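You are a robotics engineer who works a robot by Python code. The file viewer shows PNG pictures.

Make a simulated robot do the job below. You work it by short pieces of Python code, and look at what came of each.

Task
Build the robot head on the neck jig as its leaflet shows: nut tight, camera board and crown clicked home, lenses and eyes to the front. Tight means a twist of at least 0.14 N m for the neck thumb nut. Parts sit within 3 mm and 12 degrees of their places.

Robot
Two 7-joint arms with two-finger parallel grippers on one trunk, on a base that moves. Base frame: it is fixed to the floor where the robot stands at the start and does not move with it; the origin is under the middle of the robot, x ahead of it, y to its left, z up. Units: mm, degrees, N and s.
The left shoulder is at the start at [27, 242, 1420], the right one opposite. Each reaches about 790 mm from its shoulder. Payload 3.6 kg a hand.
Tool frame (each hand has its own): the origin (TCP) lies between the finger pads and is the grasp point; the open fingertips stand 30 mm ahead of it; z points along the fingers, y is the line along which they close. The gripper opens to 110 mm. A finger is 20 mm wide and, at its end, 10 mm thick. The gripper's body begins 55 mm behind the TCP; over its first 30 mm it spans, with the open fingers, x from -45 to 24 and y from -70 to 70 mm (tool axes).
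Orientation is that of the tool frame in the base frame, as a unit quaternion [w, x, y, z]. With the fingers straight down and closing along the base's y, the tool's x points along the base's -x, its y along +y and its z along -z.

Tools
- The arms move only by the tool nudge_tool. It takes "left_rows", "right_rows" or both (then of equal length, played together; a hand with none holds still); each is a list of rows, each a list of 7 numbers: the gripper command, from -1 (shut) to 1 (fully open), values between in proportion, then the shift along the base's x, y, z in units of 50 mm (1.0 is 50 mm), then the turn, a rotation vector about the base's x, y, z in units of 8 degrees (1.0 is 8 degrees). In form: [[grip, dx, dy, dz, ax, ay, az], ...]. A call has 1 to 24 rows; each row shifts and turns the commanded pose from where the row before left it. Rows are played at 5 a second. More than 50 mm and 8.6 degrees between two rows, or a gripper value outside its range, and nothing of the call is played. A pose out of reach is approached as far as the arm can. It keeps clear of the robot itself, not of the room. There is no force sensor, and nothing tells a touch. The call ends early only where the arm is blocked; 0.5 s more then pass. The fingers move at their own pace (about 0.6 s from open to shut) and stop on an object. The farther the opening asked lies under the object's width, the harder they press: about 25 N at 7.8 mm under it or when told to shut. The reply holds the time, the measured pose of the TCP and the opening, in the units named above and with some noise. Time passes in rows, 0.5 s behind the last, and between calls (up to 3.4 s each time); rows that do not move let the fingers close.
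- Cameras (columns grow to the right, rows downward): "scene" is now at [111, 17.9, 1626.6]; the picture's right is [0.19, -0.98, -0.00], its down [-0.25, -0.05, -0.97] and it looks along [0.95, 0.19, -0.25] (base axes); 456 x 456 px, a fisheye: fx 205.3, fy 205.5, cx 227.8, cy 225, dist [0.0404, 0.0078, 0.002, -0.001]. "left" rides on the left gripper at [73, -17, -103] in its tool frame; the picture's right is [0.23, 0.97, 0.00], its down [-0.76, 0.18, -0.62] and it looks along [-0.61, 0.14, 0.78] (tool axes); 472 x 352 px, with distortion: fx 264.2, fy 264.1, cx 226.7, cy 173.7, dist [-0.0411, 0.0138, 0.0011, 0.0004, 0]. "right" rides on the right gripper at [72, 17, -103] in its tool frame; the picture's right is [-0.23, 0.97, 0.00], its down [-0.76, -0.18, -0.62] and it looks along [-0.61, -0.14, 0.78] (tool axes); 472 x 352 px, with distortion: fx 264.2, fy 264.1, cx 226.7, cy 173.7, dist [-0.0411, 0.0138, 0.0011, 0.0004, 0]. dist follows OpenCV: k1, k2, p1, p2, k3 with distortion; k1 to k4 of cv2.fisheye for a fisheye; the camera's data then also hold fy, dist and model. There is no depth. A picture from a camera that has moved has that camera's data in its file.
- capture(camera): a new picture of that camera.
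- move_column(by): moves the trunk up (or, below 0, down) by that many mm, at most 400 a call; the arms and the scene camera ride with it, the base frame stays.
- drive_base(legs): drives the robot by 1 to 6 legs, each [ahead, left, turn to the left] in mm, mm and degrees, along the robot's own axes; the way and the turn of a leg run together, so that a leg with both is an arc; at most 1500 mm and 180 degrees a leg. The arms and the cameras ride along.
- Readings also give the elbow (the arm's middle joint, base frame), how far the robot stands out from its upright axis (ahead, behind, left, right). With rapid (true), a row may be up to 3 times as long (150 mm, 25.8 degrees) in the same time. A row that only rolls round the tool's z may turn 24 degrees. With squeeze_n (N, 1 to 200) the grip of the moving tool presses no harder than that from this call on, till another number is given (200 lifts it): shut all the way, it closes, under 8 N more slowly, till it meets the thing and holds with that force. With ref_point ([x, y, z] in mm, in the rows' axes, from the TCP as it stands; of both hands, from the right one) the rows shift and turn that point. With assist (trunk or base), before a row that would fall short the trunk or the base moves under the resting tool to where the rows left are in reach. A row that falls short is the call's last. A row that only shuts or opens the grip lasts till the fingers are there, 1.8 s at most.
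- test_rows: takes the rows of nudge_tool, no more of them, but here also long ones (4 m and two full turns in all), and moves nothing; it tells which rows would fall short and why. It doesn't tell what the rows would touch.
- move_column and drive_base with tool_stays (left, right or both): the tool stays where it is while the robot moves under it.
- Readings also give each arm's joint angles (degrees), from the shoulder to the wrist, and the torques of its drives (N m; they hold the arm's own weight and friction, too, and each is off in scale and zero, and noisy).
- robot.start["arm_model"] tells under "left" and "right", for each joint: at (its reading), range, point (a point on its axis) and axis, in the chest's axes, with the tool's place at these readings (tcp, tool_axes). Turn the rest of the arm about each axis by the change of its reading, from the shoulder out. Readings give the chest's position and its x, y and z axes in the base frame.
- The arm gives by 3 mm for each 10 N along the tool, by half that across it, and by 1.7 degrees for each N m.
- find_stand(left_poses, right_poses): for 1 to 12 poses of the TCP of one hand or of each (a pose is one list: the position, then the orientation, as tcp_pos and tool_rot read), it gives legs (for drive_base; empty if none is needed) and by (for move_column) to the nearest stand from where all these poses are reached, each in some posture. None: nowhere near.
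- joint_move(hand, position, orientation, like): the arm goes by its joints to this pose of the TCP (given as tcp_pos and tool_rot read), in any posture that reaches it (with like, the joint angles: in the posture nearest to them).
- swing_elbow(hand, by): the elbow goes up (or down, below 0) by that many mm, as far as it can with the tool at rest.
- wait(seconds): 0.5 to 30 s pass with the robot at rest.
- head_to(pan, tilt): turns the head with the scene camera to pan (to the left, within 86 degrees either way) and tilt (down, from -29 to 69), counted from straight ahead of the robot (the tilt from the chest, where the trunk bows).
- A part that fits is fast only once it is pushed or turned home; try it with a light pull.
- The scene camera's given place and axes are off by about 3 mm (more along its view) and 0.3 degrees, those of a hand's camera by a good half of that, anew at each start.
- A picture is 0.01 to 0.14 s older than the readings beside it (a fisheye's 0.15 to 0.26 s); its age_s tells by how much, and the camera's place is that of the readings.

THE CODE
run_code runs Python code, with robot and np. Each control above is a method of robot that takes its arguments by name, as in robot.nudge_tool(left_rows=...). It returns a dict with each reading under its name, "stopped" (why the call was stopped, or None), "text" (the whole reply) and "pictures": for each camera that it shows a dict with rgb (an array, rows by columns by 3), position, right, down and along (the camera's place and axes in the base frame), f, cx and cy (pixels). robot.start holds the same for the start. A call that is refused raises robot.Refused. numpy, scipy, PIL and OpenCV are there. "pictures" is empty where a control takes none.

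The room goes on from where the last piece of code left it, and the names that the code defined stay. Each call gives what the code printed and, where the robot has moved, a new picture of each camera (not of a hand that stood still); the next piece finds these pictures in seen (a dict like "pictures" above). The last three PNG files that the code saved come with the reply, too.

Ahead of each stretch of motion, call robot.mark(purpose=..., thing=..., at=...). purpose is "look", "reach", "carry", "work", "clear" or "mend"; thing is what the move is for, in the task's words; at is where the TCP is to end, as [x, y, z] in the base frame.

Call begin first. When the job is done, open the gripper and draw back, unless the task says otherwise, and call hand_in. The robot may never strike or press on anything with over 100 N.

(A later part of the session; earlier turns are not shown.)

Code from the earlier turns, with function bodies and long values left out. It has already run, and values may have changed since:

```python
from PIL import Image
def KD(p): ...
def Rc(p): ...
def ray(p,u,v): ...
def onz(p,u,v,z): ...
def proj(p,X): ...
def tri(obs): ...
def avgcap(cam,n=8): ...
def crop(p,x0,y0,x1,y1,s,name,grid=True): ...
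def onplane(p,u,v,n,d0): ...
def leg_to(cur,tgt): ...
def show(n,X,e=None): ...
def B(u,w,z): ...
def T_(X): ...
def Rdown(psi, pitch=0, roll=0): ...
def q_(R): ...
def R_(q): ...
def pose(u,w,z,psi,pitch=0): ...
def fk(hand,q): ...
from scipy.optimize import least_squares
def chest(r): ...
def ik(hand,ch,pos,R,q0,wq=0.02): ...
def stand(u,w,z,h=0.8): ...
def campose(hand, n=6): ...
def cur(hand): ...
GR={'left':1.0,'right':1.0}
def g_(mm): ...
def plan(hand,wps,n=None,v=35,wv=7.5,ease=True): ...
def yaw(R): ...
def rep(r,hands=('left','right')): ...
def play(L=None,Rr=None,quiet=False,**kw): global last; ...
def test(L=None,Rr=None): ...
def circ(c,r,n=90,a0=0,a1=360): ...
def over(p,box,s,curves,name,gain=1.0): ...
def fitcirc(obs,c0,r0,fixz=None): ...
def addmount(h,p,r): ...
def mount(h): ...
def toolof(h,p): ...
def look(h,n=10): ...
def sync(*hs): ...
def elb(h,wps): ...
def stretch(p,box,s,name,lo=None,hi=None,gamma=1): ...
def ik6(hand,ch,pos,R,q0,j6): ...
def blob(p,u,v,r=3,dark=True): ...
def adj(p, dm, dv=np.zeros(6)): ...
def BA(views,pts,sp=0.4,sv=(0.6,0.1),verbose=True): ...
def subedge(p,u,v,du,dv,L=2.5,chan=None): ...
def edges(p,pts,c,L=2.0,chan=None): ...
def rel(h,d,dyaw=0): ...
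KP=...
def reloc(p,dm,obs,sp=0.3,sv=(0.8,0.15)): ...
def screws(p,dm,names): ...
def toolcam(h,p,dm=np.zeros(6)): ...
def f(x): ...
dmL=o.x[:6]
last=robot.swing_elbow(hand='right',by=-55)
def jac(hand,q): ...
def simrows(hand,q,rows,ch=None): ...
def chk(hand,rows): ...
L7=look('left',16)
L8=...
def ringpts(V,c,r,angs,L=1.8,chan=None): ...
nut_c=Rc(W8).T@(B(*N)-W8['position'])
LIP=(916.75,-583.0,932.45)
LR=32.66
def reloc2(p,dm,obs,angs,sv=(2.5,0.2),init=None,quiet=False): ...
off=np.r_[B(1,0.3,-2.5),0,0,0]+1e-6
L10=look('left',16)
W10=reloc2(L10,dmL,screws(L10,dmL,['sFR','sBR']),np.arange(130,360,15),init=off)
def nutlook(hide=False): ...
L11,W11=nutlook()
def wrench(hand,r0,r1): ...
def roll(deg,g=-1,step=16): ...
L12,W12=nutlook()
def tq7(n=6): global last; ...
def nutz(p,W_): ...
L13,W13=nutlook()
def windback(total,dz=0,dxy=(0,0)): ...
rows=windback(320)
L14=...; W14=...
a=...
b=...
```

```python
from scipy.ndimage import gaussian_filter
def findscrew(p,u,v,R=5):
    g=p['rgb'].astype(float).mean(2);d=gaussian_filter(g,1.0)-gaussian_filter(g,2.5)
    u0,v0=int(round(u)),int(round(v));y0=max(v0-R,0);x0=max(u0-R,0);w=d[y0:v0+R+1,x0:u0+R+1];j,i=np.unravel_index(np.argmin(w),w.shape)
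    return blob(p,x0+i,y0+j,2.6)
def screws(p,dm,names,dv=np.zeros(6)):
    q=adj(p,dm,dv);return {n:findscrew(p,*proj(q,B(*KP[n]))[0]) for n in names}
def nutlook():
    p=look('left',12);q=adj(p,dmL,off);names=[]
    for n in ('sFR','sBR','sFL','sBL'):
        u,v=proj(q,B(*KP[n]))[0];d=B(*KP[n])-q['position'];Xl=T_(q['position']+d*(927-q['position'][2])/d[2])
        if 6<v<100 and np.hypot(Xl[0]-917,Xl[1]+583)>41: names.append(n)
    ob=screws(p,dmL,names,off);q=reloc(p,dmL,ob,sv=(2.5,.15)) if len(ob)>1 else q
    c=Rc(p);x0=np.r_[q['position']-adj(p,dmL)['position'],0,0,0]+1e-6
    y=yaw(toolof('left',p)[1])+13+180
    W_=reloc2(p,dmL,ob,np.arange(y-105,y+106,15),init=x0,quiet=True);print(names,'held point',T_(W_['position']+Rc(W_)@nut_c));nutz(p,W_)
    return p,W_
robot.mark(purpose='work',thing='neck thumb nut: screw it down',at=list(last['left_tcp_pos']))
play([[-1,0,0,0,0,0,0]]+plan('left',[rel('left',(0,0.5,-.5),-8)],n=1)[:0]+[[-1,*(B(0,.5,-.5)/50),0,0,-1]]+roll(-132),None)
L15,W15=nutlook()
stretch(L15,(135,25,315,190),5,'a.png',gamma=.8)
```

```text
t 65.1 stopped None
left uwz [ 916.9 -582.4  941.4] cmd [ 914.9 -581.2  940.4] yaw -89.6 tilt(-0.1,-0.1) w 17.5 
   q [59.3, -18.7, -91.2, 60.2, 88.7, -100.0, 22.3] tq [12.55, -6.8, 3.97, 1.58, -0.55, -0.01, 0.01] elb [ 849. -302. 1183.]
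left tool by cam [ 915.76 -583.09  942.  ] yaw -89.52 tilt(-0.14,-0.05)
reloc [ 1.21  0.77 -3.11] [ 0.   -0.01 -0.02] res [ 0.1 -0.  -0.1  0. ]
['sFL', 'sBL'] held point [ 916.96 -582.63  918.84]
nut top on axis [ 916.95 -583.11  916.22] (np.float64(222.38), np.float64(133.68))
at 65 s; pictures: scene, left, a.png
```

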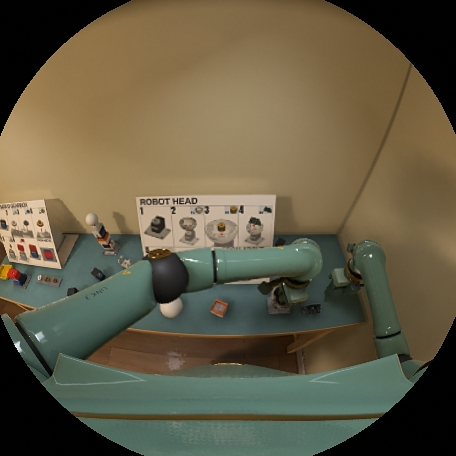

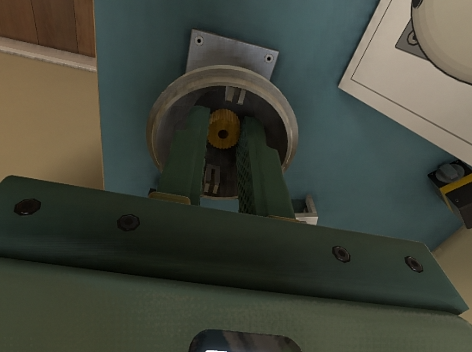

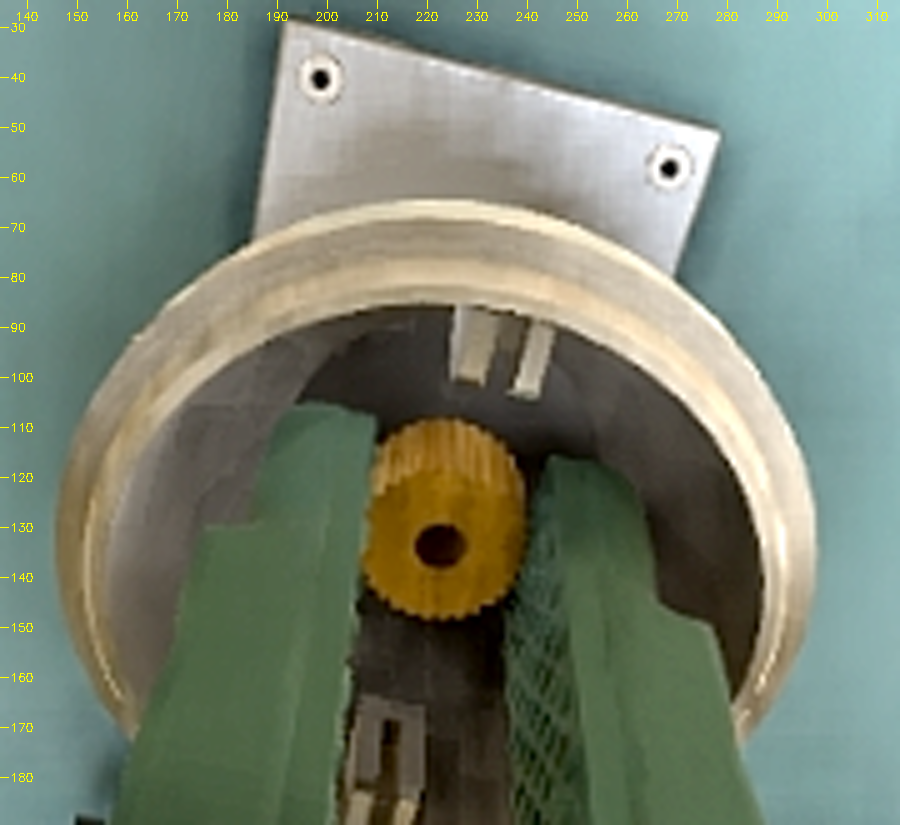

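```python
play([[-1,0,0,-.4/50,0,0,-1]]+roll(-176,step=20),None)
L16,W16=nutlook()
```

```text
t 67.6 stopped None
left uwz [ 914.6 -584.   940.4] cmd [ 914.9 -581.2  940. ] yaw 86.0 tilt(-0.1,-0.2) w 17.5 
   q [60.4, -18.8, -92.6, 60.1, 89.8, -98.5, -162.4] tq [11.57, -5.2, 2.55, 1.43, -0.09, -0.71, 0.04] elb [ 849. -307. 1184.]
left tool by cam [ 915.32 -583.58  940.  ] yaw 85.92 tilt(-0.21,-0.20)
reloc [ 1.42  0.07 -2.18] [ 0.01  0.   -0.03] res [-0.1  0.1  0.1 -0.1]
['sFR', 'sBR'] held point [ 917.3  -583.55  918.38]
nut top on axis [ 917.03 -583.1   915.59] (np.float64(222.92), np.float64(133.56))
at 68 s; pictures: scene, left
```

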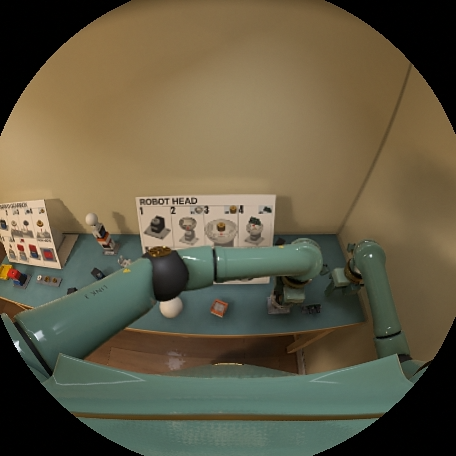

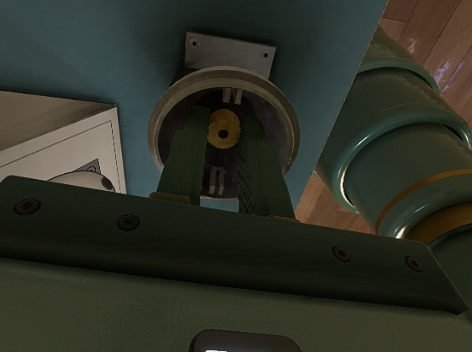

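```python
def fitview(p):
    q=adj(p,dmL,off);names=[]
    for n in ('sFR','sBR','sFL','sBL'):
        u,v=proj(q,B(*KP[n]))[0];d=B(*KP[n])-q['position'];Xl=T_(q['position']+d*(927-q['position'][2])/d[2])
        if 6<v<100 and np.hypot(Xl[0]-917,Xl[1]+583)>41: names.append(n)
    ob=screws(p,dmL,names,off)
    def f(dv):
        q=adj(p,dmL,dv);return np.r_[(dv[:3]-off[:3])/1.0,dv[3:]/.12,np.concatenate([(proj(q,B(*KP[n]))[0]-uv)/.15 for n,uv in ob.items()])]
    x=least_squares(f,off).x;q=adj(p,dmL,x)
    y=yaw(toolof('left',p)[1])+13+180
    W_=reloc2(p,dmL,ob,np.arange(y-105,y+106,15),init=x,quiet=True)
    return q,W_,ob
for n,p in (('L10',L10),('L11',L11),('L12',L12),('L13',L13),('L14',L14),('L15',L15),('L16',L16)):
    q,W_,ob=fitview(p);print(n,round(yaw(toolof('left',p)[1])),[(float(a),float(b)) for a,b in ob.values()]);nutz(p,q);nutz(p,W_)
tq7(4)
a=[stretch(p,(195,100,250,160),9,None) for p in (L12,L15,L13,L16)];Image.fromarray(np.vstack([np.hstack(a[:2]),np.hstack(a[2:])])).save('a.png')
```

```text
L10 50 [(234.92, 34.11), (173.93, 68.07)]
nut top on axis [ 916.7  -582.94  921.39] (np.float64(222.86), np.float64(135.34))
nut top on axis [ 916.72 -582.95  922.46] (np.float64(222.86), np.float64(135.34))
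L11 50 [(235.22, 35.96), (173.21, 70.01)]
nut top on axis [ 916.76 -582.97  916.18] (np.float64(222.85), np.float64(134.65))
nut top on axis [ 916.95 -583.07  916.91] (np.float64(222.85), np.float64(134.65))
L12 -90 [(198.47, 40.08), (268.15, 57.9)]
nut top on axis [ 916.7  -583.16  916.48] (np.float64(222.46), np.float64(133.95))
nut top on axis [ 916.97 -583.11  917.01] (np.float64(222.46), np.float64(133.95))
L13 90 [(267.98, 57.82), (197.84, 40.62)]
nut top on axis [ 916.7  -583.16  915.69] (np.float64(223.09), np.float64(133.87))
nut top on axis [ 916.95 -583.11  916.28] (np.float64(223.09), np.float64(133.87))
L14 50 [(236.3, 35.49), (174.04, 69.61)]
nut top on axis [ 916.85 -583.02  915.39] (np.float64(224.09), np.float64(134.25))
nut top on axis [ 917.   -583.1   915.21] (np.float64(224.09), np.float64(134.25))
L15 -90 [(198.65, 40.43), (268.36, 58.27)]
nut top on axis [ 916.61 -583.18  915.63] (np.float64(222.38), np.float64(133.68))
nut top on axis [ 916.95 -583.11  916.22] (np.float64(222.38), np.float64(133.68))
L16 86 [(265.46, 54.79), (194.07, 43.08)]
nut top on axis [ 916.84 -583.12  914.95] (np.float64(222.92), np.float64(133.56))
nut top on axis [ 917.03 -583.1   915.57] (np.float64(222.92), np.float64(133.56))
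tq7 [0.02, 0.0, 0.01, 0.03] 0.015
at 70 s; pictures: scene, a.png
```

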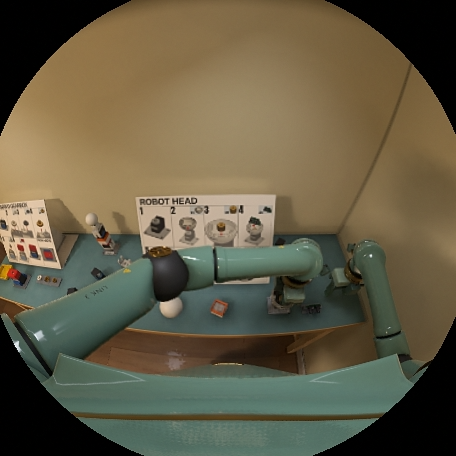

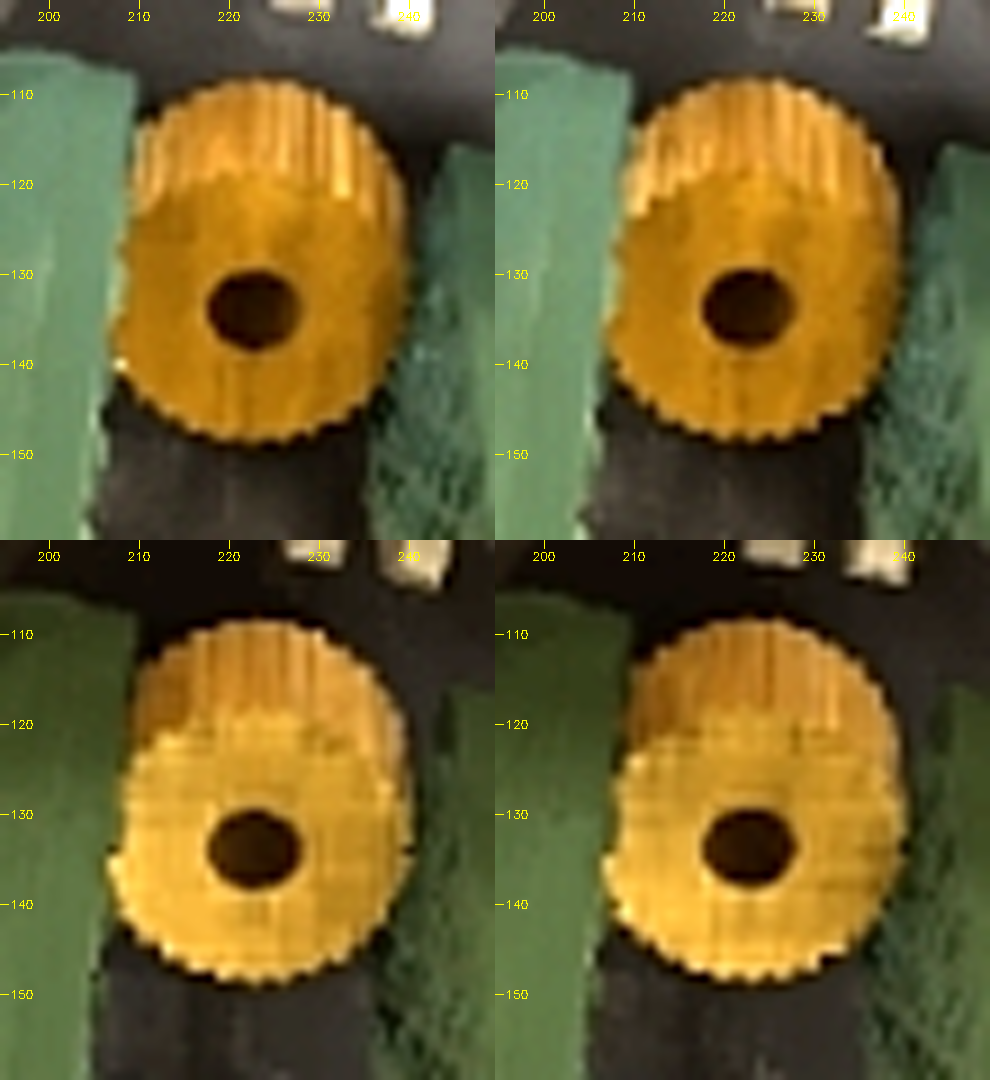

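```python
def nl():
    p=look('left',10);q,W_,ob=fitview(p);print('held',T_(W_['position']+Rc(W_)@nut_c));nutz(p,q);nutz(p,W_);return p
def stroke(first=140,second=184):
    robot.mark(purpose='work',thing='neck thumb nut: screw it down',at=list(last['left_tcp_pos']))
    play([[-1,0,0,0,0,0,0]]+[[-1,0,0,-.3/50,0,0,-1]]+roll(-(first-8),step=20),None);p=nl()
    if last['stopped'] or last['left_joint torques'][6]<-0.08: return p
    play([[-1,0,0,-.3/50,0,0,-1]]+roll(-(second-8),step=20),None);return nl()
robot.mark(purpose='work',thing='neck thumb nut: take a new grip for the next stroke',at=list(last['left_tcp_pos']))
play(windback(324,-.3),None)
L17=nl()
if not last['stopped']: L18=stroke()
```

```text
t 73.8 stopped None
left uwz [ 916.7 -582.4  939.3] cmd [ 914.9 -581.2  939.7] yaw 50.2 tilt(-0.4,0.1) w 24.5 
   q [66.1, -19.6, -100.9, 59.6, 96.4, -91.7, 161.4] tq [12.04, -5.92, 3.58, 1.29, -0.11, 0.09, -0.09] elb [ 859. -312. 1209.]
left tool by cam [ 915.96 -581.77  940.44] yaw 50.22 tilt(-0.27,0.21)
held [ 918.14 -581.84  915.52]
nut top on axis [ 917.03 -583.11  914.78] (np.float64(223.14), np.float64(131.68))
nut top on axis [ 917.09 -583.15  914.42] (np.float64(223.14), np.float64(131.68))
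t 76.3 stopped None
left uwz [ 915.4 -584.2  940.5] cmd [ 914.9 -581.2  939.4] yaw -90.3 tilt(-0.1,-0.1) w 17.6 
   q [64.0, -19.1, -98.1, 60.2, 93.5, -93.6, 21.3] tq [12.6, -4.21, 3.58, 1.21, -0.35, -0.47, -0.03] elb [ 857. -306. 1198.]
left tool by cam [ 915.75 -583.55  940.58] yaw -90.26 tilt(0.00,-0.24)
held [ 916.81 -584.41  916.72]
nut top on axis [ 916.45 -583.21  914.63] (np.float64(222.62), np.float64(131.65))
nut top on axis [ 916.58 -583.18  914.9 ] (np.float64(222.62), np.float64(131.65))
t 78.8 stopped None
left uwz [ 915.3 -582.5  940.1] cmd [ 914.9 -581.2  939.1] yaw 86.0 tilt(-0.2,0.0) w 17.6 
   q [61.4, -18.9, -94.4, 59.7, 91.0, -96.9, -162.7] tq [11.79, -5.38, 3.17, 1.28, -0.3, -0.01, 0.03] elb [ 851. -309. 1194.]
left tool by cam [ 916.43 -583.16  938.96] yaw 85.87 tilt(-0.25,-0.09)
held [ 917.39 -581.66  915.71]
nut top on axis [ 917.05 -583.09  914.44] (np.float64(223.32), np.float64(131.88))
nut top on axis [ 917.17 -583.08  914.33] (np.float64(223.32), np.float64(131.88))
at 79 s; pictures: scene
```

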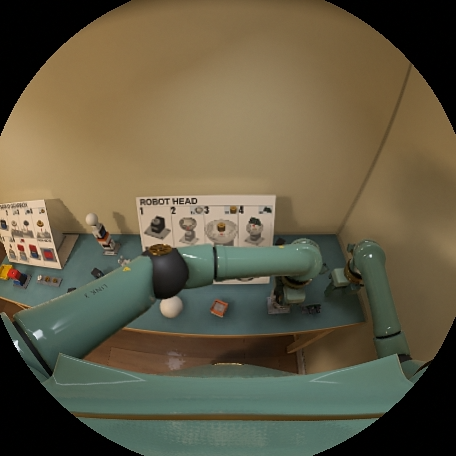

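```python
HELD=None
def nl():
    global HELD
    p=look('left',10);q,W_,ob=fitview(p);HELD=T_(W_['position']+Rc(W_)@nut_c);print('held',HELD);nutz(p,q);nutz(p,W_);return p
def stroke(first=140,second=184,zt=None):
    robot.mark(purpose='work',thing='neck thumb nut: screw it down',at=list(last['left_tcp_pos']))
    y=np.radians(yaw(R_(last['left_tool_rot'])));e=np.array([917-.3*np.cos(y),-583.1-.3*np.sin(y)])-HELD[:2];print('corr',e)
    pre=[[GR['left'],*(B(e[0],e[1],0)*0.8/50),0,0,0]] if np.linalg.norm(e)>0.7 else []
    play(pre+[[-1,0,0,0,0,0,0]]+[[-1,0,0,-.3/50,0,0,-1]]+roll(-(first-8),step=20),None);p=nl()
    if last['stopped'] or last['left_joint torques'][6]<-0.08: return p
    play([[-1,0,0,-.3/50,0,0,-1]]+roll(-(second-8),step=20),None);return nl()
robot.mark(purpose='work',thing='neck thumb nut: take a new grip for the next stroke',at=list(last['left_tcp_pos']))
play(windback(324,0),None)
L19=nl()
if not last['stopped']: L20=stroke()
```

```text
t 83.0 stopped None
left uwz [ 917.2 -581.8  937.7] cmd [ 914.9 -581.2  939.1] yaw 49.9 tilt(-0.2,-0.1) w 24.8 
   q [72.2, -21.0, -110.1, 59.8, 103.2, -83.1, 159.8] tq [12.51, -3.89, 3.76, 0.64, 0.01, 0.14, -0.01] elb [ 868. -318. 1234.]
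left tool by cam [ 915.63 -580.99  937.8 ] yaw 49.96 tilt(-0.24,-0.06)
held [ 917.93 -581.19  914.77]
nut top on axis [ 916.88 -583.03  914.14] (np.float64(222.44), np.float64(131.29))
nut top on axis [ 916.98 -583.09  914.09] (np.float64(222.44), np.float64(131.29))
corr [-1.12 -2.14]
t 85.6 stopped None
left uwz [ 915.5 -583.   939.6] cmd [ 914.  -582.9  938.8] yaw -90.1 tilt(0.1,0.1) w 17.6 
   q [67.7, -19.9, -103.3, 60.0, 97.6, -89.6, 21.3] tq [12.56, -8.25, 5.41, 1.09, 0.07, 0.8, -0.13] elb [ 863. -310. 1213.]
left tool by cam [ 914.77 -582.46  937.92] yaw -90.14 tilt(0.02,0.07)
held [ 916.67 -583.01  915.99]
nut top on axis [ 916.65 -583.17  914.04] (np.float64(222.45), np.float64(134.5))
nut top on axis [ 916.66 -583.17  914.8 ] (np.float64(222.45), np.float64(134.5))
at 86 s; pictures: scene, left
```

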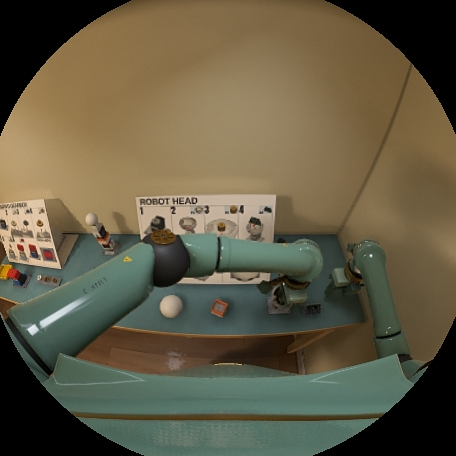

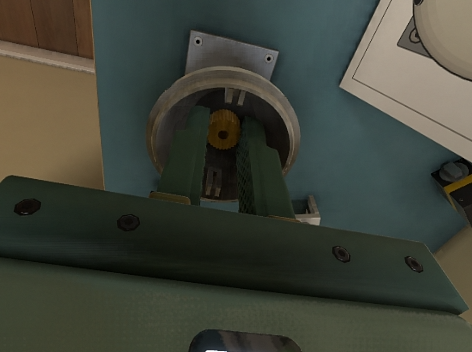

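```python
tq7(6)
stretch(L20,(135,25,315,190),6,'a.png',gamma=.8)
```

```text
tq7 [0.05, -0.07, -0.02, 0.04, 0.04, -0.09] -0.008
at 89 s; pictures: scene, a.png
```

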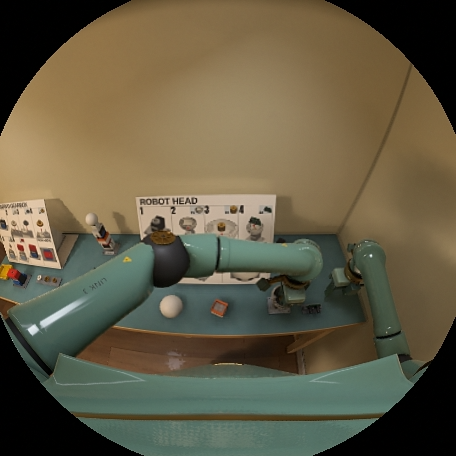

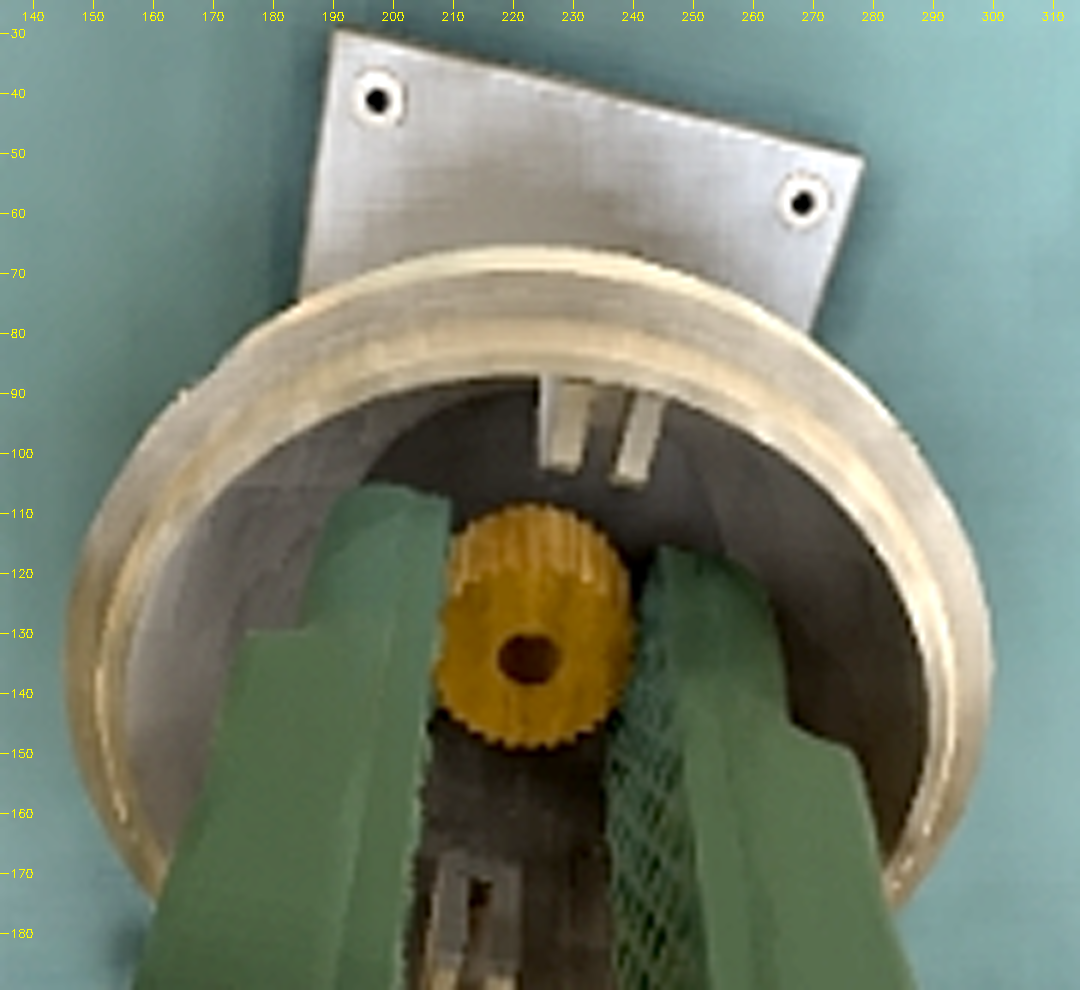

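```python
from scipy.ndimage import map_coordinates
def knurl(p,N=None):
    uv=blob(p,222.6,134,7.5);q=toolcam('left',p,dmL);c=onplane(q,*uv,np.array([0,0,1.]),21.5)
    g=p['rgb'].astype(float)@np.array([1,.3,-1.]);a=np.radians(np.arange(120,240,0.5)+0)
    rs=np.arange(8.0,11.01,.1);prof=[]
    for r_ in rs:
        P=proj(q,np.c_[c[0]+r_*np.cos(a),c[1]+r_*np.sin(a),np.full(len(a),c[2])]);prof.append(map_coordinates(g,[P[:,1],P[:,0]],order=3))
    prof=np.array(prof);e=(prof-prof[-1])/(prof[0]-prof[-1]);R_e=8+e.sum(0)*.1;m=R_e.mean();R_e=R_e-np.polyval(np.polyfit(a,R_e,4),a);w=np.hanning(len(a))
    Ns=np.arange(20,70);Z=np.array([(R_e*w*np.exp(-1j*n*(a-np.pi))).sum()/w.sum()*2 for n in Ns]);k=np.argmax(abs(Z)) if N is None else N-20
    return int(Ns[k]),round(abs(Z[k]),3),round(float(np.degrees(np.angle(Z[k]))/Ns[k]),2),round(m,2)
for n,p in (('L7',L7),('L8',L8),('L11',L11),('L12',L12),('L13',L13),('L14',L14),('L15',L15),('L16',L16),('L17',L17),('L18',L18),('L19',L19),('L20',L20)): print(n,knurl(p),knurl(p,36))
```

```text
L7 (30, np.float64(0.05), 5.24, np.float64(9.4)) (36, np.float64(0.003), 1.83, np.float64(9.4))
L8 (30, np.float64(0.073), 5.83, np.float64(9.41)) (36, np.float64(0.009), -4.74, np.float64(9.41))
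L11 (31, np.float64(0.12), -4.89, np.float64(9.49)) (36, np.float64(0.007), -2.86, np.float64(9.49))
L12 (29, np.float64(0.095), 0.27, np.float64(9.35)) (36, np.float64(0.013), -4.31, np.float64(9.35))
L13 (31, np.float64(0.115), -0.41, np.float64(9.43)) (36, np.float64(0.015), -1.87, np.float64(9.43))
L14 (31, np.float64(0.11), 3.21, np.float64(9.37)) (36, np.float64(0.022), 3.66, np.float64(9.37))
L15 (30, np.float64(0.111), 3.43, np.float64(9.3)) (36, np.float64(0.007), 4.15, np.float64(9.3))
L16 (31, np.float64(0.12), 1.95, np.float64(9.45)) (36, np.float64(0.021), 0.27, np.float64(9.45))
L17 (30, np.float64(0.127), 1.47, np.float64(9.37)) (36, np.float64(0.011), 4.56, np.float64(9.37))
L18 (30, np.float64(0.12), 1.27, np.float64(9.31)) (36, np.float64(0.013), -2.8, np.float64(9.31))
L19 (30, np.float64(0.118), 1.13, np.float64(9.48)) (36, np.float64(0.011), 2.93, np.float64(9.48))
L20 (30, np.float64(0.123), 2.16, np.float64(9.28)) (36, np.float64(0.005), -2.92, np.float64(9.28))
at 89 s; pictures: none, as the robot has not moved
```

```python
robot.mark(purpose='work',thing='neck thumb nut: tighten',at=list(last['left_tcp_pos']))
ph=knurl(L20,30)[2];LL=[]
for i in range(4):
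    play(roll(-42,step=14),None,quiet=True,squeeze_n=20)
    p=avgcap('left',10);LL.append(p);k=knurl(p,30);d=(k[2]-ph+3)%12-3;ph=k[2]
    print('yaw %.0f'%yaw(R_(last['left_tool_rot'])),'tq',last['left_joint torques'][6],'w',last['left_grip_width'],k,'phase change %.1f'%d,last['stopped'])
    if abs(d)>1.5 or last['stopped']: break
rep(last,['left']);L21=nl()
```

```text
yaw -132 tq -0.02 w 17.5 (30, np.float64(0.115), 1.2, np.float64(9.18)) phase change -1.0 None
yaw -174 tq 0.04 w 17.5 (30, np.float64(0.032), -0.52, np.float64(8.92)) phase change -1.7 None
t 90.5 stopped None
left uwz [ 916.6 -583.5  938.8] cmd [ 914.  -582.9  938.8] yaw -174.1 tilt(-0.1,0.2) w 17.5 
   q [65.3, -19.7, -100.3, 59.4, 95.2, -92.1, -62.9] tq [11.5, -7.29, 4.64, 1.89, 0.24, 0.46, 0.04] elb [ 860. -312. 1204.]
left tool by cam [ 915.36 -583.67  939.73] yaw -174.25 tilt(0.04,0.16)
held [ 916.89 -582.98  916.21]
nut top on axis [ 916.95 -582.93  916.31] (np.float64(222.84), np.float64(135.29))
nut top on axis [ 917.01 -583.13  916.24] (np.float64(222.84), np.float64(135.29))
at 90 s; pictures: scene, left
```

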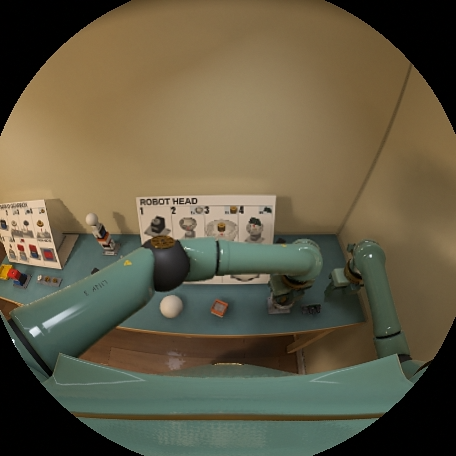

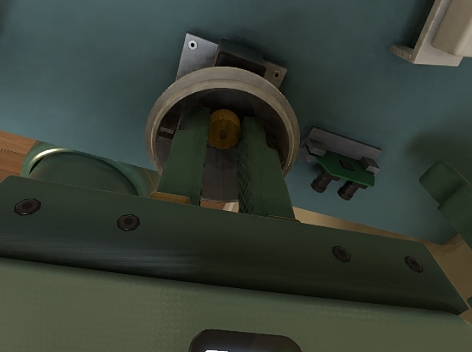

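```python
L21b=avgcap('left',30)
a=[stretch(p,(198,100,248,156),10,None) for p in (L20,LL[0],L21b)];Image.fromarray(np.hstack(a)).save('a.png')
def knurl2(p,N=30,z=21.5,show_=False):
    q=toolcam('left',p,dmL);im=p['rgb'].astype(float)+4;g=(im[...,0]-im[...,2])/(im[...,0]+im[...,2]);lum=im.mean(2)
    u,v=blob(p,222.6,134,7.5)
    E=edges(p,[(u+5*np.cos(a),v+4.4*np.sin(a)) for a in np.radians(np.arange(0,360,20))],(u,v),1.6)
    P=np.array([onplane(q,*e,np.array([0,0,1.]),z)[:2] for e in E]);o=least_squares(lambda x:np.hypot(*(P-x[:2]).T)-x[2],[0,0,2.7],loss='soft_l1',f_scale=.1);c=o.x
    a=np.radians(np.arange(115,245,0.5));S=[]
    for r_ in np.arange(9.0,10.21,.1):
        Pq=proj(q,np.c_[c[0]+r_*np.cos(a),c[1]+r_*np.sin(a),np.full(len(a),z)]);S.append(map_coordinates(im[...,0]-im[...,2],[Pq[:,1],Pq[:,0]],order=3))
    S=np.mean(S,0);S=S-gaussian_filter(S,12);w=np.hanning(len(a));Z=(S*w*np.exp(-1j*N*(a-np.pi))).sum()/w.sum()*2
    return 'hole px',proj(q,[c[0],c[1],z])[0].round(2),'amp %.2f phase %.2f'%(abs(Z),np.degrees(np.angle(Z))/N)
for n,p in (('L15',L15),('L16',L16),('L17',L17),('L18',L18),('L19',L19),('L20',L20),('a',LL[0]),('b',L21b)): print(n,*knurl2(p))
```

```text
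L15 hole px [222.65 133.84] amp 2.47 phase 2.67
L16 hole px [222.76 133.78] amp 2.58 phase 2.26
L17 hole px [223.16 131.85] amp 3.38 phase 1.48
L18 hole px [223.4  131.98] amp 2.37 phase 1.07
L19 hole px [222.34 131.48] amp 3.10 phase 1.46
L20 hole px [222.71 134.42] amp 2.46 phase 1.51
a hole px [222.7  134.26] amp 1.97 phase 1.84
b hole px [222.74 134.34] amp 0.65 phase 1.03
at 90 s; pictures: a.png
```

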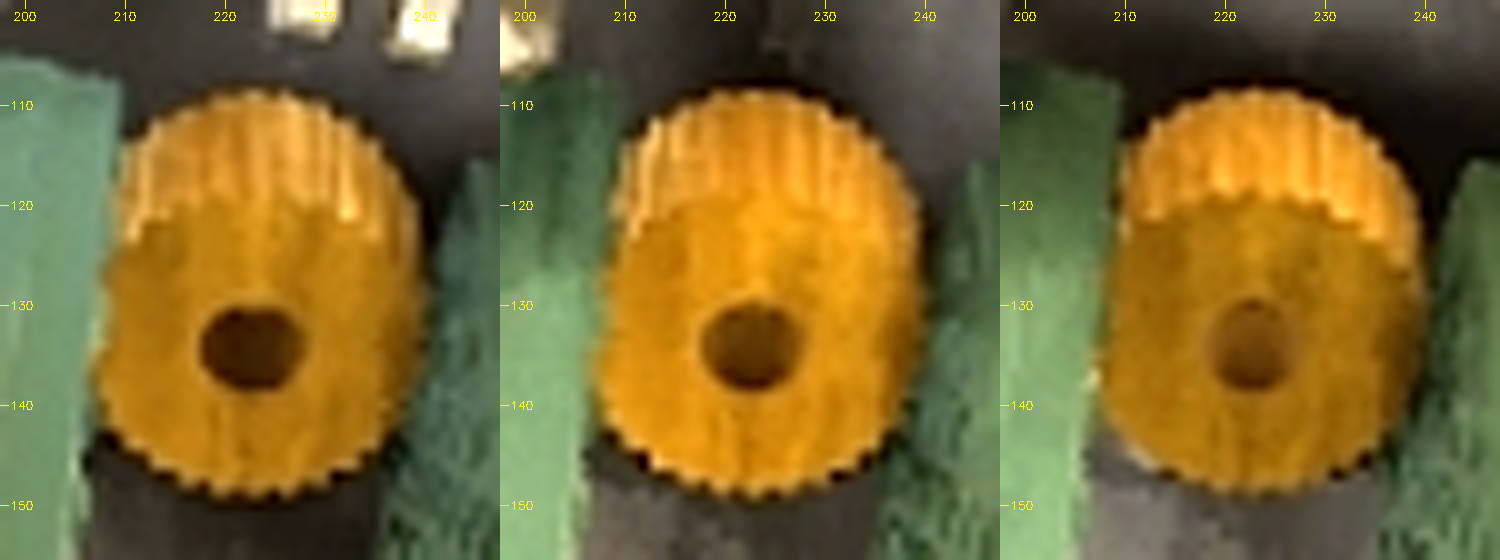

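```python
def nutz(p,W_):
    uv=knurl2(p)[1];d=T_(ray(W_,*uv));o=T_(W_['position']);t=((np.array([917,-583.1])-o[:2])@d[:2])/(d[:2]@d[:2]);print('nut top on axis',(o+t*d).round(2),uv)
robot.mark(purpose='work',thing='neck thumb nut: screw it down',at=list(last['left_tcp_pos']))
play(roll(-102,step=20),None)
L22=nl();print(*knurl2(L22))
for p in (L13,L16,L18): q,W_,ob=fitview(p);nutz(p,q);nutz(p,W_)
```

```text
t 92.5 stopped None
left uwz [ 915.1 -584.5  937.8] cmd [ 914.  -582.9  938.8] yaw 84.0 tilt(-0.1,0.1) w 17.5 
   q [63.5, -19.5, -97.6, 59.6, 93.2, -94.6, -164.3] tq [14.2, -8.27, 5.31, 2.35, 0.34, 0.15, 0.08] elb [ 856. -312. 1198.]
left tool by cam [ 915.14 -583.47  938.52] yaw 84.06 tilt(-0.04,0.22)
held [ 917.08 -583.09  915.18]
nut top on axis [ 916.88 -583.11  913.65] [222.75 134.04]
nut top on axis [ 916.96 -583.1   913.78] [222.75 134.04]
hole px [222.75 134.04] amp 3.20 phase 1.06
nut top on axis [ 916.86 -583.13  915.82] [222.78 133.98]
nut top on axis [ 917.12 -583.08  916.4 ] [222.78 133.98]
nut top on axis [ 916.92 -583.11  915.19] [222.76 133.78]
nut top on axis [ 917.12 -583.08  915.82] [222.76 133.78]
nut top on axis [ 917.   -583.1   914.55] [223.4  131.98]
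nut top on axis [ 917.12 -583.08  914.44] [223.4  131.98]
at 93 s; pictures: scene, left
```

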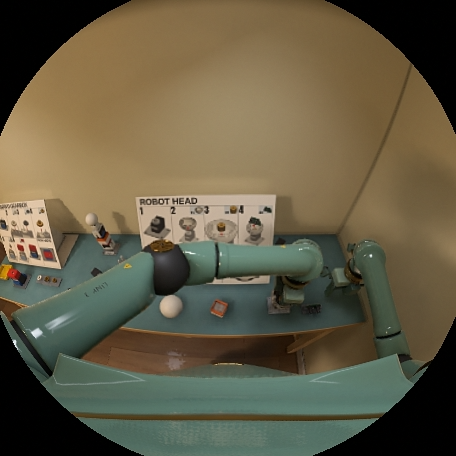

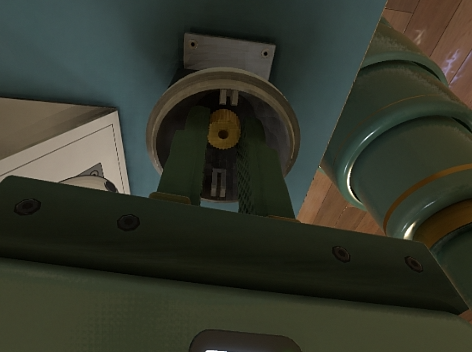

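```python
def stroke(parts=(138,186)):
    robot.mark(purpose='work',thing='neck thumb nut: screw it down',at=list(last['left_tcp_pos']))
    y=np.radians(yaw(R_(last['left_tool_rot'])));e=np.array([917-.3*np.cos(y),-583.1-.3*np.sin(y)])-HELD[:2];print('corr',e)
    pre=([[GR['left'],*(B(e[0],e[1],0)*0.8/50),0,0,0]] if np.linalg.norm(e)>0.7 else [])+[[-1,0,0,0,0,0,0]]
    ph=float(knurl2(PRE)[2].split()[-1])
    for a in parts:
        play(pre+roll(-a,step=20),None);pre=[];p=nl();k=knurl2(p);d=(float(k[2].split()[-1])-ph+3)%12-3;ph+=d;print(*k,'phase change %.1f'%d)
        if last['stopped'] or abs(d)>1.5: break
    return p
robot.mark(purpose='work',thing='neck thumb nut: take a new grip for the next stroke',at=list(last['left_tcp_pos']))
rows=windback(324,1.3)
if test(rows):
    play(rows,None)
    PRE=L23=nl();print(*knurl2(PRE))
    if not last['stopped']: L24=stroke()
```

```text
test: every row is in reach
t 97.6 stopped None
left uwz [ 916.5 -583.9  940.5] cmd [ 914.  -582.9  940.1] yaw 48.0 tilt(0.1,0.4) w 24.6 
   q [75.5, -22.6, -114.2, 59.9, 107.0, -79.9, 157.5] tq [11.78, -4.51, 4.15, 0.06, 0.09, -0.01, -0.03] elb [ 870. -321. 1245.]
left tool by cam [ 914.46 -584.17  940.63] yaw 48.02 tilt(0.08,0.32)
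held [ 917.71 -583.07  918.48]
nut top on axis [ 917.02 -583.11  913.41] [223.47 130.59]
nut top on axis [ 917.1  -583.16  913.97] [223.47 130.59]
hole px [223.47 130.59] amp 3.26 phase 1.42
corr [-0.92 -0.26]
t 100.3 stopped None
left uwz [ 916.  -582.6  941.5] cmd [ 913.3 -583.1  940.1] yaw -90.3 tilt(0.2,0.4) w 17.4 
   q [69.0, -20.3, -104.9, 59.9, 99.2, -88.5, 21.1] tq [12.26, -7.74, 4.65, 0.73, -0.04, 0.76, -0.15] elb [ 864. -314. 1220.]
left tool by cam [ 915.77 -583.46  941.26] yaw -90.22 tilt(0.14,0.32)
held [ 916.79 -583.04  919.16]
nut top on axis [ 916.82 -583.14  913.56] [222.92 131.  ]
nut top on axis [ 916.99 -583.1   914.19] [222.92 131.  ]
hole px [222.92 131.  ] amp 2.78 phase 1.83 phase change 0.4
t 102.6 stopped None
left uwz [ 915.4 -584.3  941.2] cmd [ 913.3 -583.1  940.1] yaw 84.1 tilt(-0.1,0.4) w 18.2 
   q [64.1, -19.5, -98.1, 59.7, 94.0, -94.4, -164.1] tq [11.0, -7.8, 3.74, 2.16, 0.63, 0.34, -0.09] elb [ 855. -312. 1198.]
left tool by cam [ 915.18 -584.86  939.96] yaw 83.93 tilt(0.01,0.30)
held [ 917.32 -582.89  918.  ]
nut top on axis [ 916.83 -583.12  913.2 ] [223.13 131.16]
nut top on axis [ 917.04 -583.1   913.76] [223.13 131.16]
hole px [223.13 131.16] amp 1.75 phase 3.81 phase change 2.0
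at 103 s; pictures: scene
```

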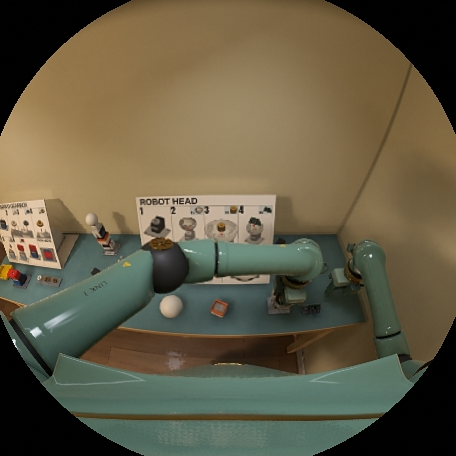

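```python
tq7(4)
L25=avgcap('left',24);print(*knurl2(L25),last['left_grip_width'])
Image.fromarray(np.hstack([stretch(p,(195,98,251,154),10,None) for p in (L22,L25)])).save('a.png')
stretch(L25,(135,25,315,190),6,'b.png',gamma=.8)
```

```text
tq7 [-0.17, -0.11, -0.12, -0.08] -0.12
hole px [222.92 131.17] amp 1.58 phase 4.50 18.0
at 105 s; pictures: scene, a.png, b.png
```

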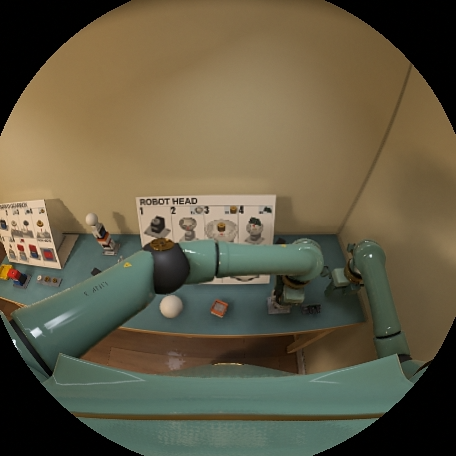

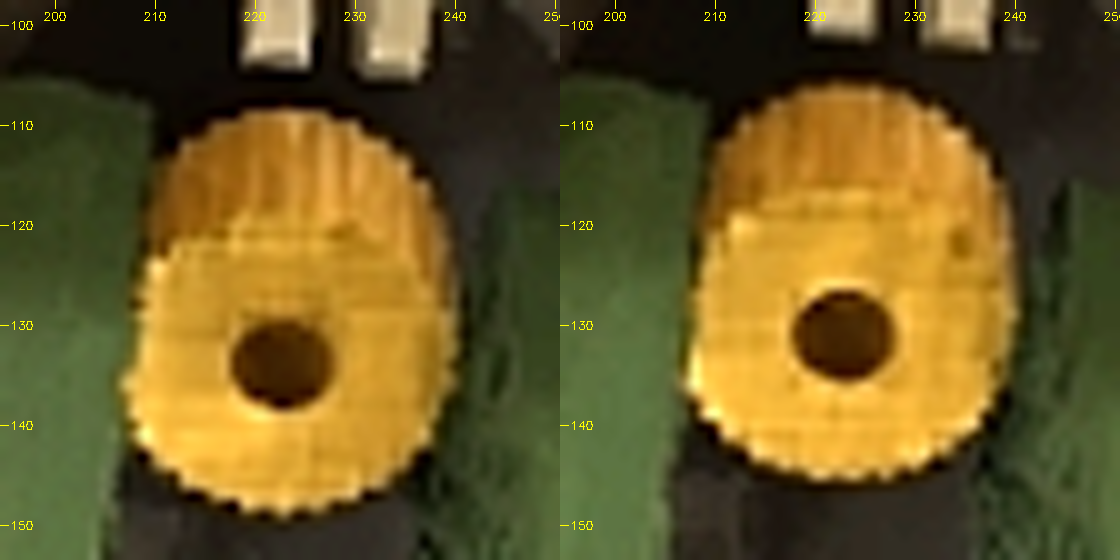

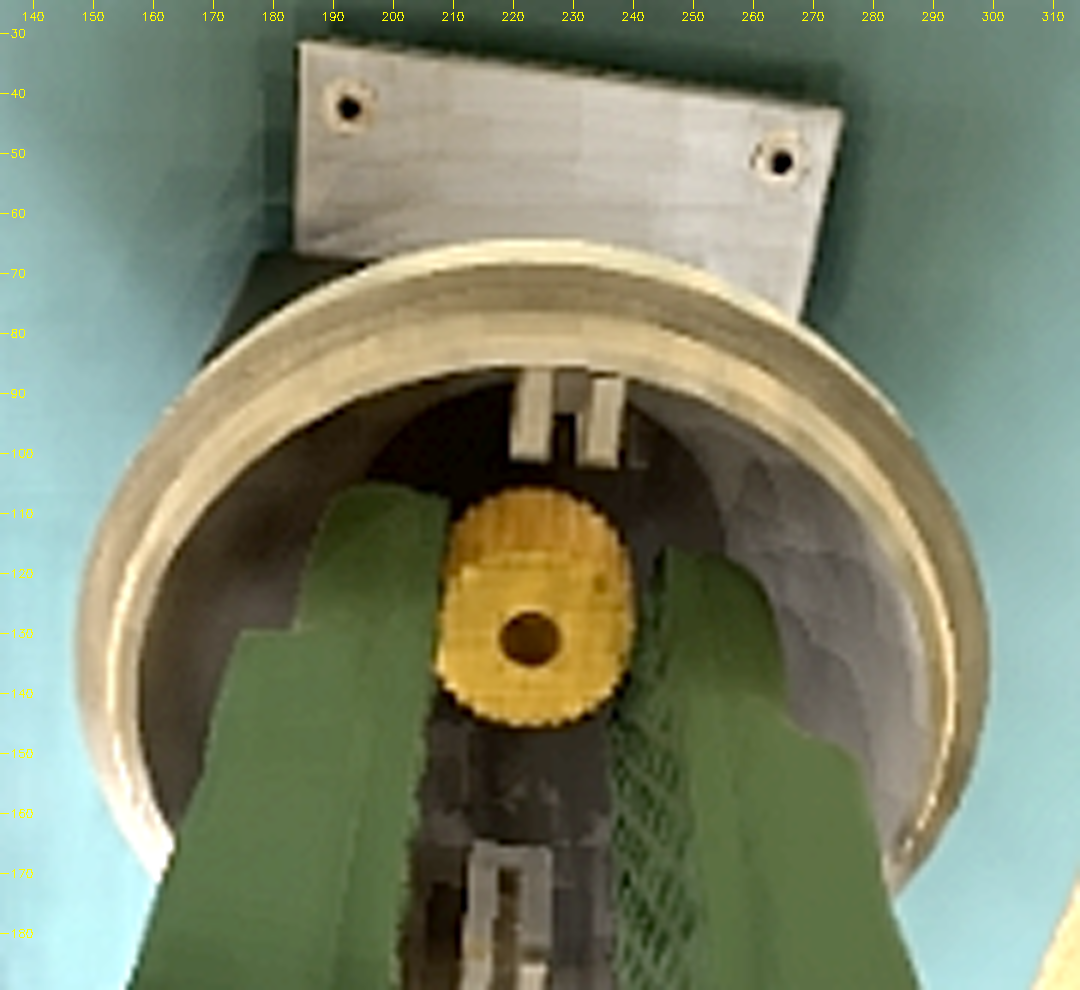

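```python
robot.mark(purpose='work',thing='neck thumb nut: tighten',at=list(last['left_tcp_pos']))
go=g_(23.5)
play([[go,0,0,0,0,0,0],[go,0,0,-1.5/50,0,0,1]]+roll(40,go,20),None)
L26=nl();print(*knurl2(L26))
y=np.radians(yaw(R_(last['left_tool_rot'])));e=np.array([917-.3*np.cos(y),-583.1-.3*np.sin(y)])-HELD[:2];print('corr',e)
pre=([[go,*(B(e[0],e[1],0)*0.8/50),0,0,0]] if np.linalg.norm(e)>0.7 else [])+[[-1,0,0,0,0,0,0]]
play(pre+roll(-18,step=6),None,squeeze_n=25)
L27=avgcap('left',16);print(*knurl2(L27));tq7(4)
```

```text
t 106.1 stopped None
left uwz [ 914.7 -584.   940.1] cmd [ 913.3 -583.1  938.6] yaw 132.2 tilt(-0.3,0.2) w 24.0 
   q [65.2, -19.7, -99.8, 59.5, 95.3, -92.6, -116.4] tq [11.81, -6.51, 3.71, 1.43, -0.08, 0.01, -0.02] elb [ 858. -310. 1204.]
left tool by cam [ 914.82 -583.96  938.9 ] yaw 132.35 tilt(-0.30,0.21)
held [ 915.6  -583.53  917.27]
nut top on axis [ 916.79 -583.38  913.87] [220.54 131.1 ]
nut top on axis [ 916.97 -583.14  914.26] [220.54 131.1 ]
hole px [220.54 131.1 ] amp 1.27 phase 3.44
corr [1.6  0.21]
t 107.7 stopped None
left uwz [ 915.9 -584.   938.3] cmd [ 914.6 -582.9  938.6] yaw 114.1 tilt(-0.2,0.1) w 17.9 
   q [64.6, -19.5, -98.9, 59.4, 94.5, -93.2, -134.7] tq [11.46, -6.44, 4.35, 1.35, -0.07, 0.38, -0.11] elb [ 862. -310. 1200.]
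hole px [222.97 133.09] amp 1.16 phase -0.36
tq7 [-0.11, -0.1, -0.04, -0.05] -0.075
at 110 s; pictures: scene, left
```

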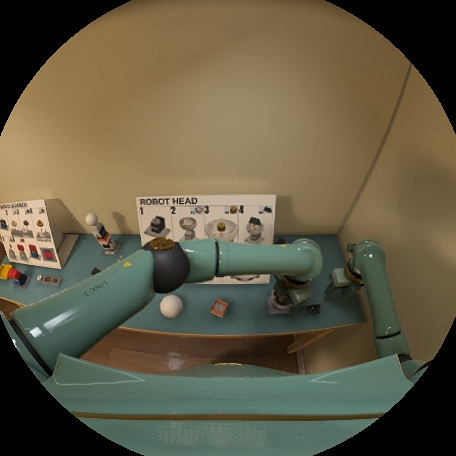

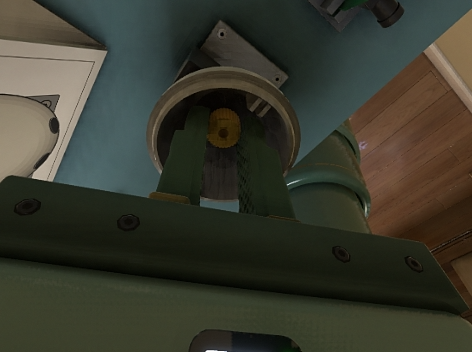

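```python
def knurl3(p,N=30):
    q=toolcam('left',p,dmL);im=p['rgb'].astype(float);g=im[...,0]-im[...,2]
    uv=knurl2(p)[1];c=onplane(q,*uv,np.array([0,0,1.]),22.5);out=[]
    for a0,a1,z in ((115,245,c[2]),(-70,50,c[2]+12)):
        a=np.radians(np.arange(a0,a1,0.5));S=[]
        for r_ in np.arange(9.0,10.21,.1):
            Pq=proj(q,np.c_[c[0]+r_*np.cos(a),c[1]+r_*np.sin(a),np.full(len(a),z)]);S.append(map_coordinates(g,[Pq[:,1],Pq[:,0]],order=3))
        S=np.mean(S,0);S=S-gaussian_filter(S,12);w=np.hanning(len(a));Z=(S*w*np.exp(-1j*N*(a-np.pi))).sum()/w.sum()*2
        out+=[round(abs(Z),2),round(float(np.degrees(np.angle(Z))/N),1)]
    return np.array(out)
for n,p in (('L22',L22),('L23',L23),('L24',L24),('L25',L25),('L26',L26),('L27',L27)): print(n,knurl3(p))
seq=[avgcap('left',30)];print('now',knurl3(seq[0]))
for i in range(6):
    play(roll(-4),None,quiet=True);p=avgcap('left',30);seq.append(p)
    print('yaw %.1f'%yaw(R_(last['left_tool_rot'])),'tq',last['left_joint torques'][6],'w',last['left_grip_width'],knurl3(p))
    if last['stopped'] or last['left_joint torques'][6]<-0.3: break
a=[stretch(p,(200,102,246,152),7,None) for p in seq[:8]]
while len(a)<8:a.append(a[0]*0)
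Image.fromarray(np.vstack([np.hstack(a[:4]),np.hstack(a[4:])])).save('a.png')
```

```text
L22 [3.19 1.1  1.81 0.7 ]
L23 [3.31 1.4  1.1  1.2 ]
L24 [1.8  3.8  1.14 2.9 ]
L25 [1.6  4.5  0.98 3.4 ]
L26 [1.3  3.4  1.62 2.6 ]
L27 [ 1.17 -0.3   1.82 -0.7 ]
now [ 1.06 -0.2   1.79 -0.9 ]
yaw 110.0 tq -0.18 w 18.0 [1.27 3.4  1.42 3.4 ]
yaw 106.1 tq -0.17 w 18.0 [ 1.17 -5.6   1.35 -4.5 ]
yaw 101.9 tq -0.11 w 18.0 [ 1.35 -1.9   1.54 -1.4 ]
yaw 98.1 tq -0.12 w 17.6 [1.57 3.3  1.31 2.6 ]
yaw 94.0 tq -0.04 w 17.3 [ 1.01 -5.6   1.62 -4.8 ]
yaw 90.3 tq -0.12 w 17.3 [ 1.73 -1.9   1.85 -1.4 ]
at 113 s; pictures: scene, left, a.png
```

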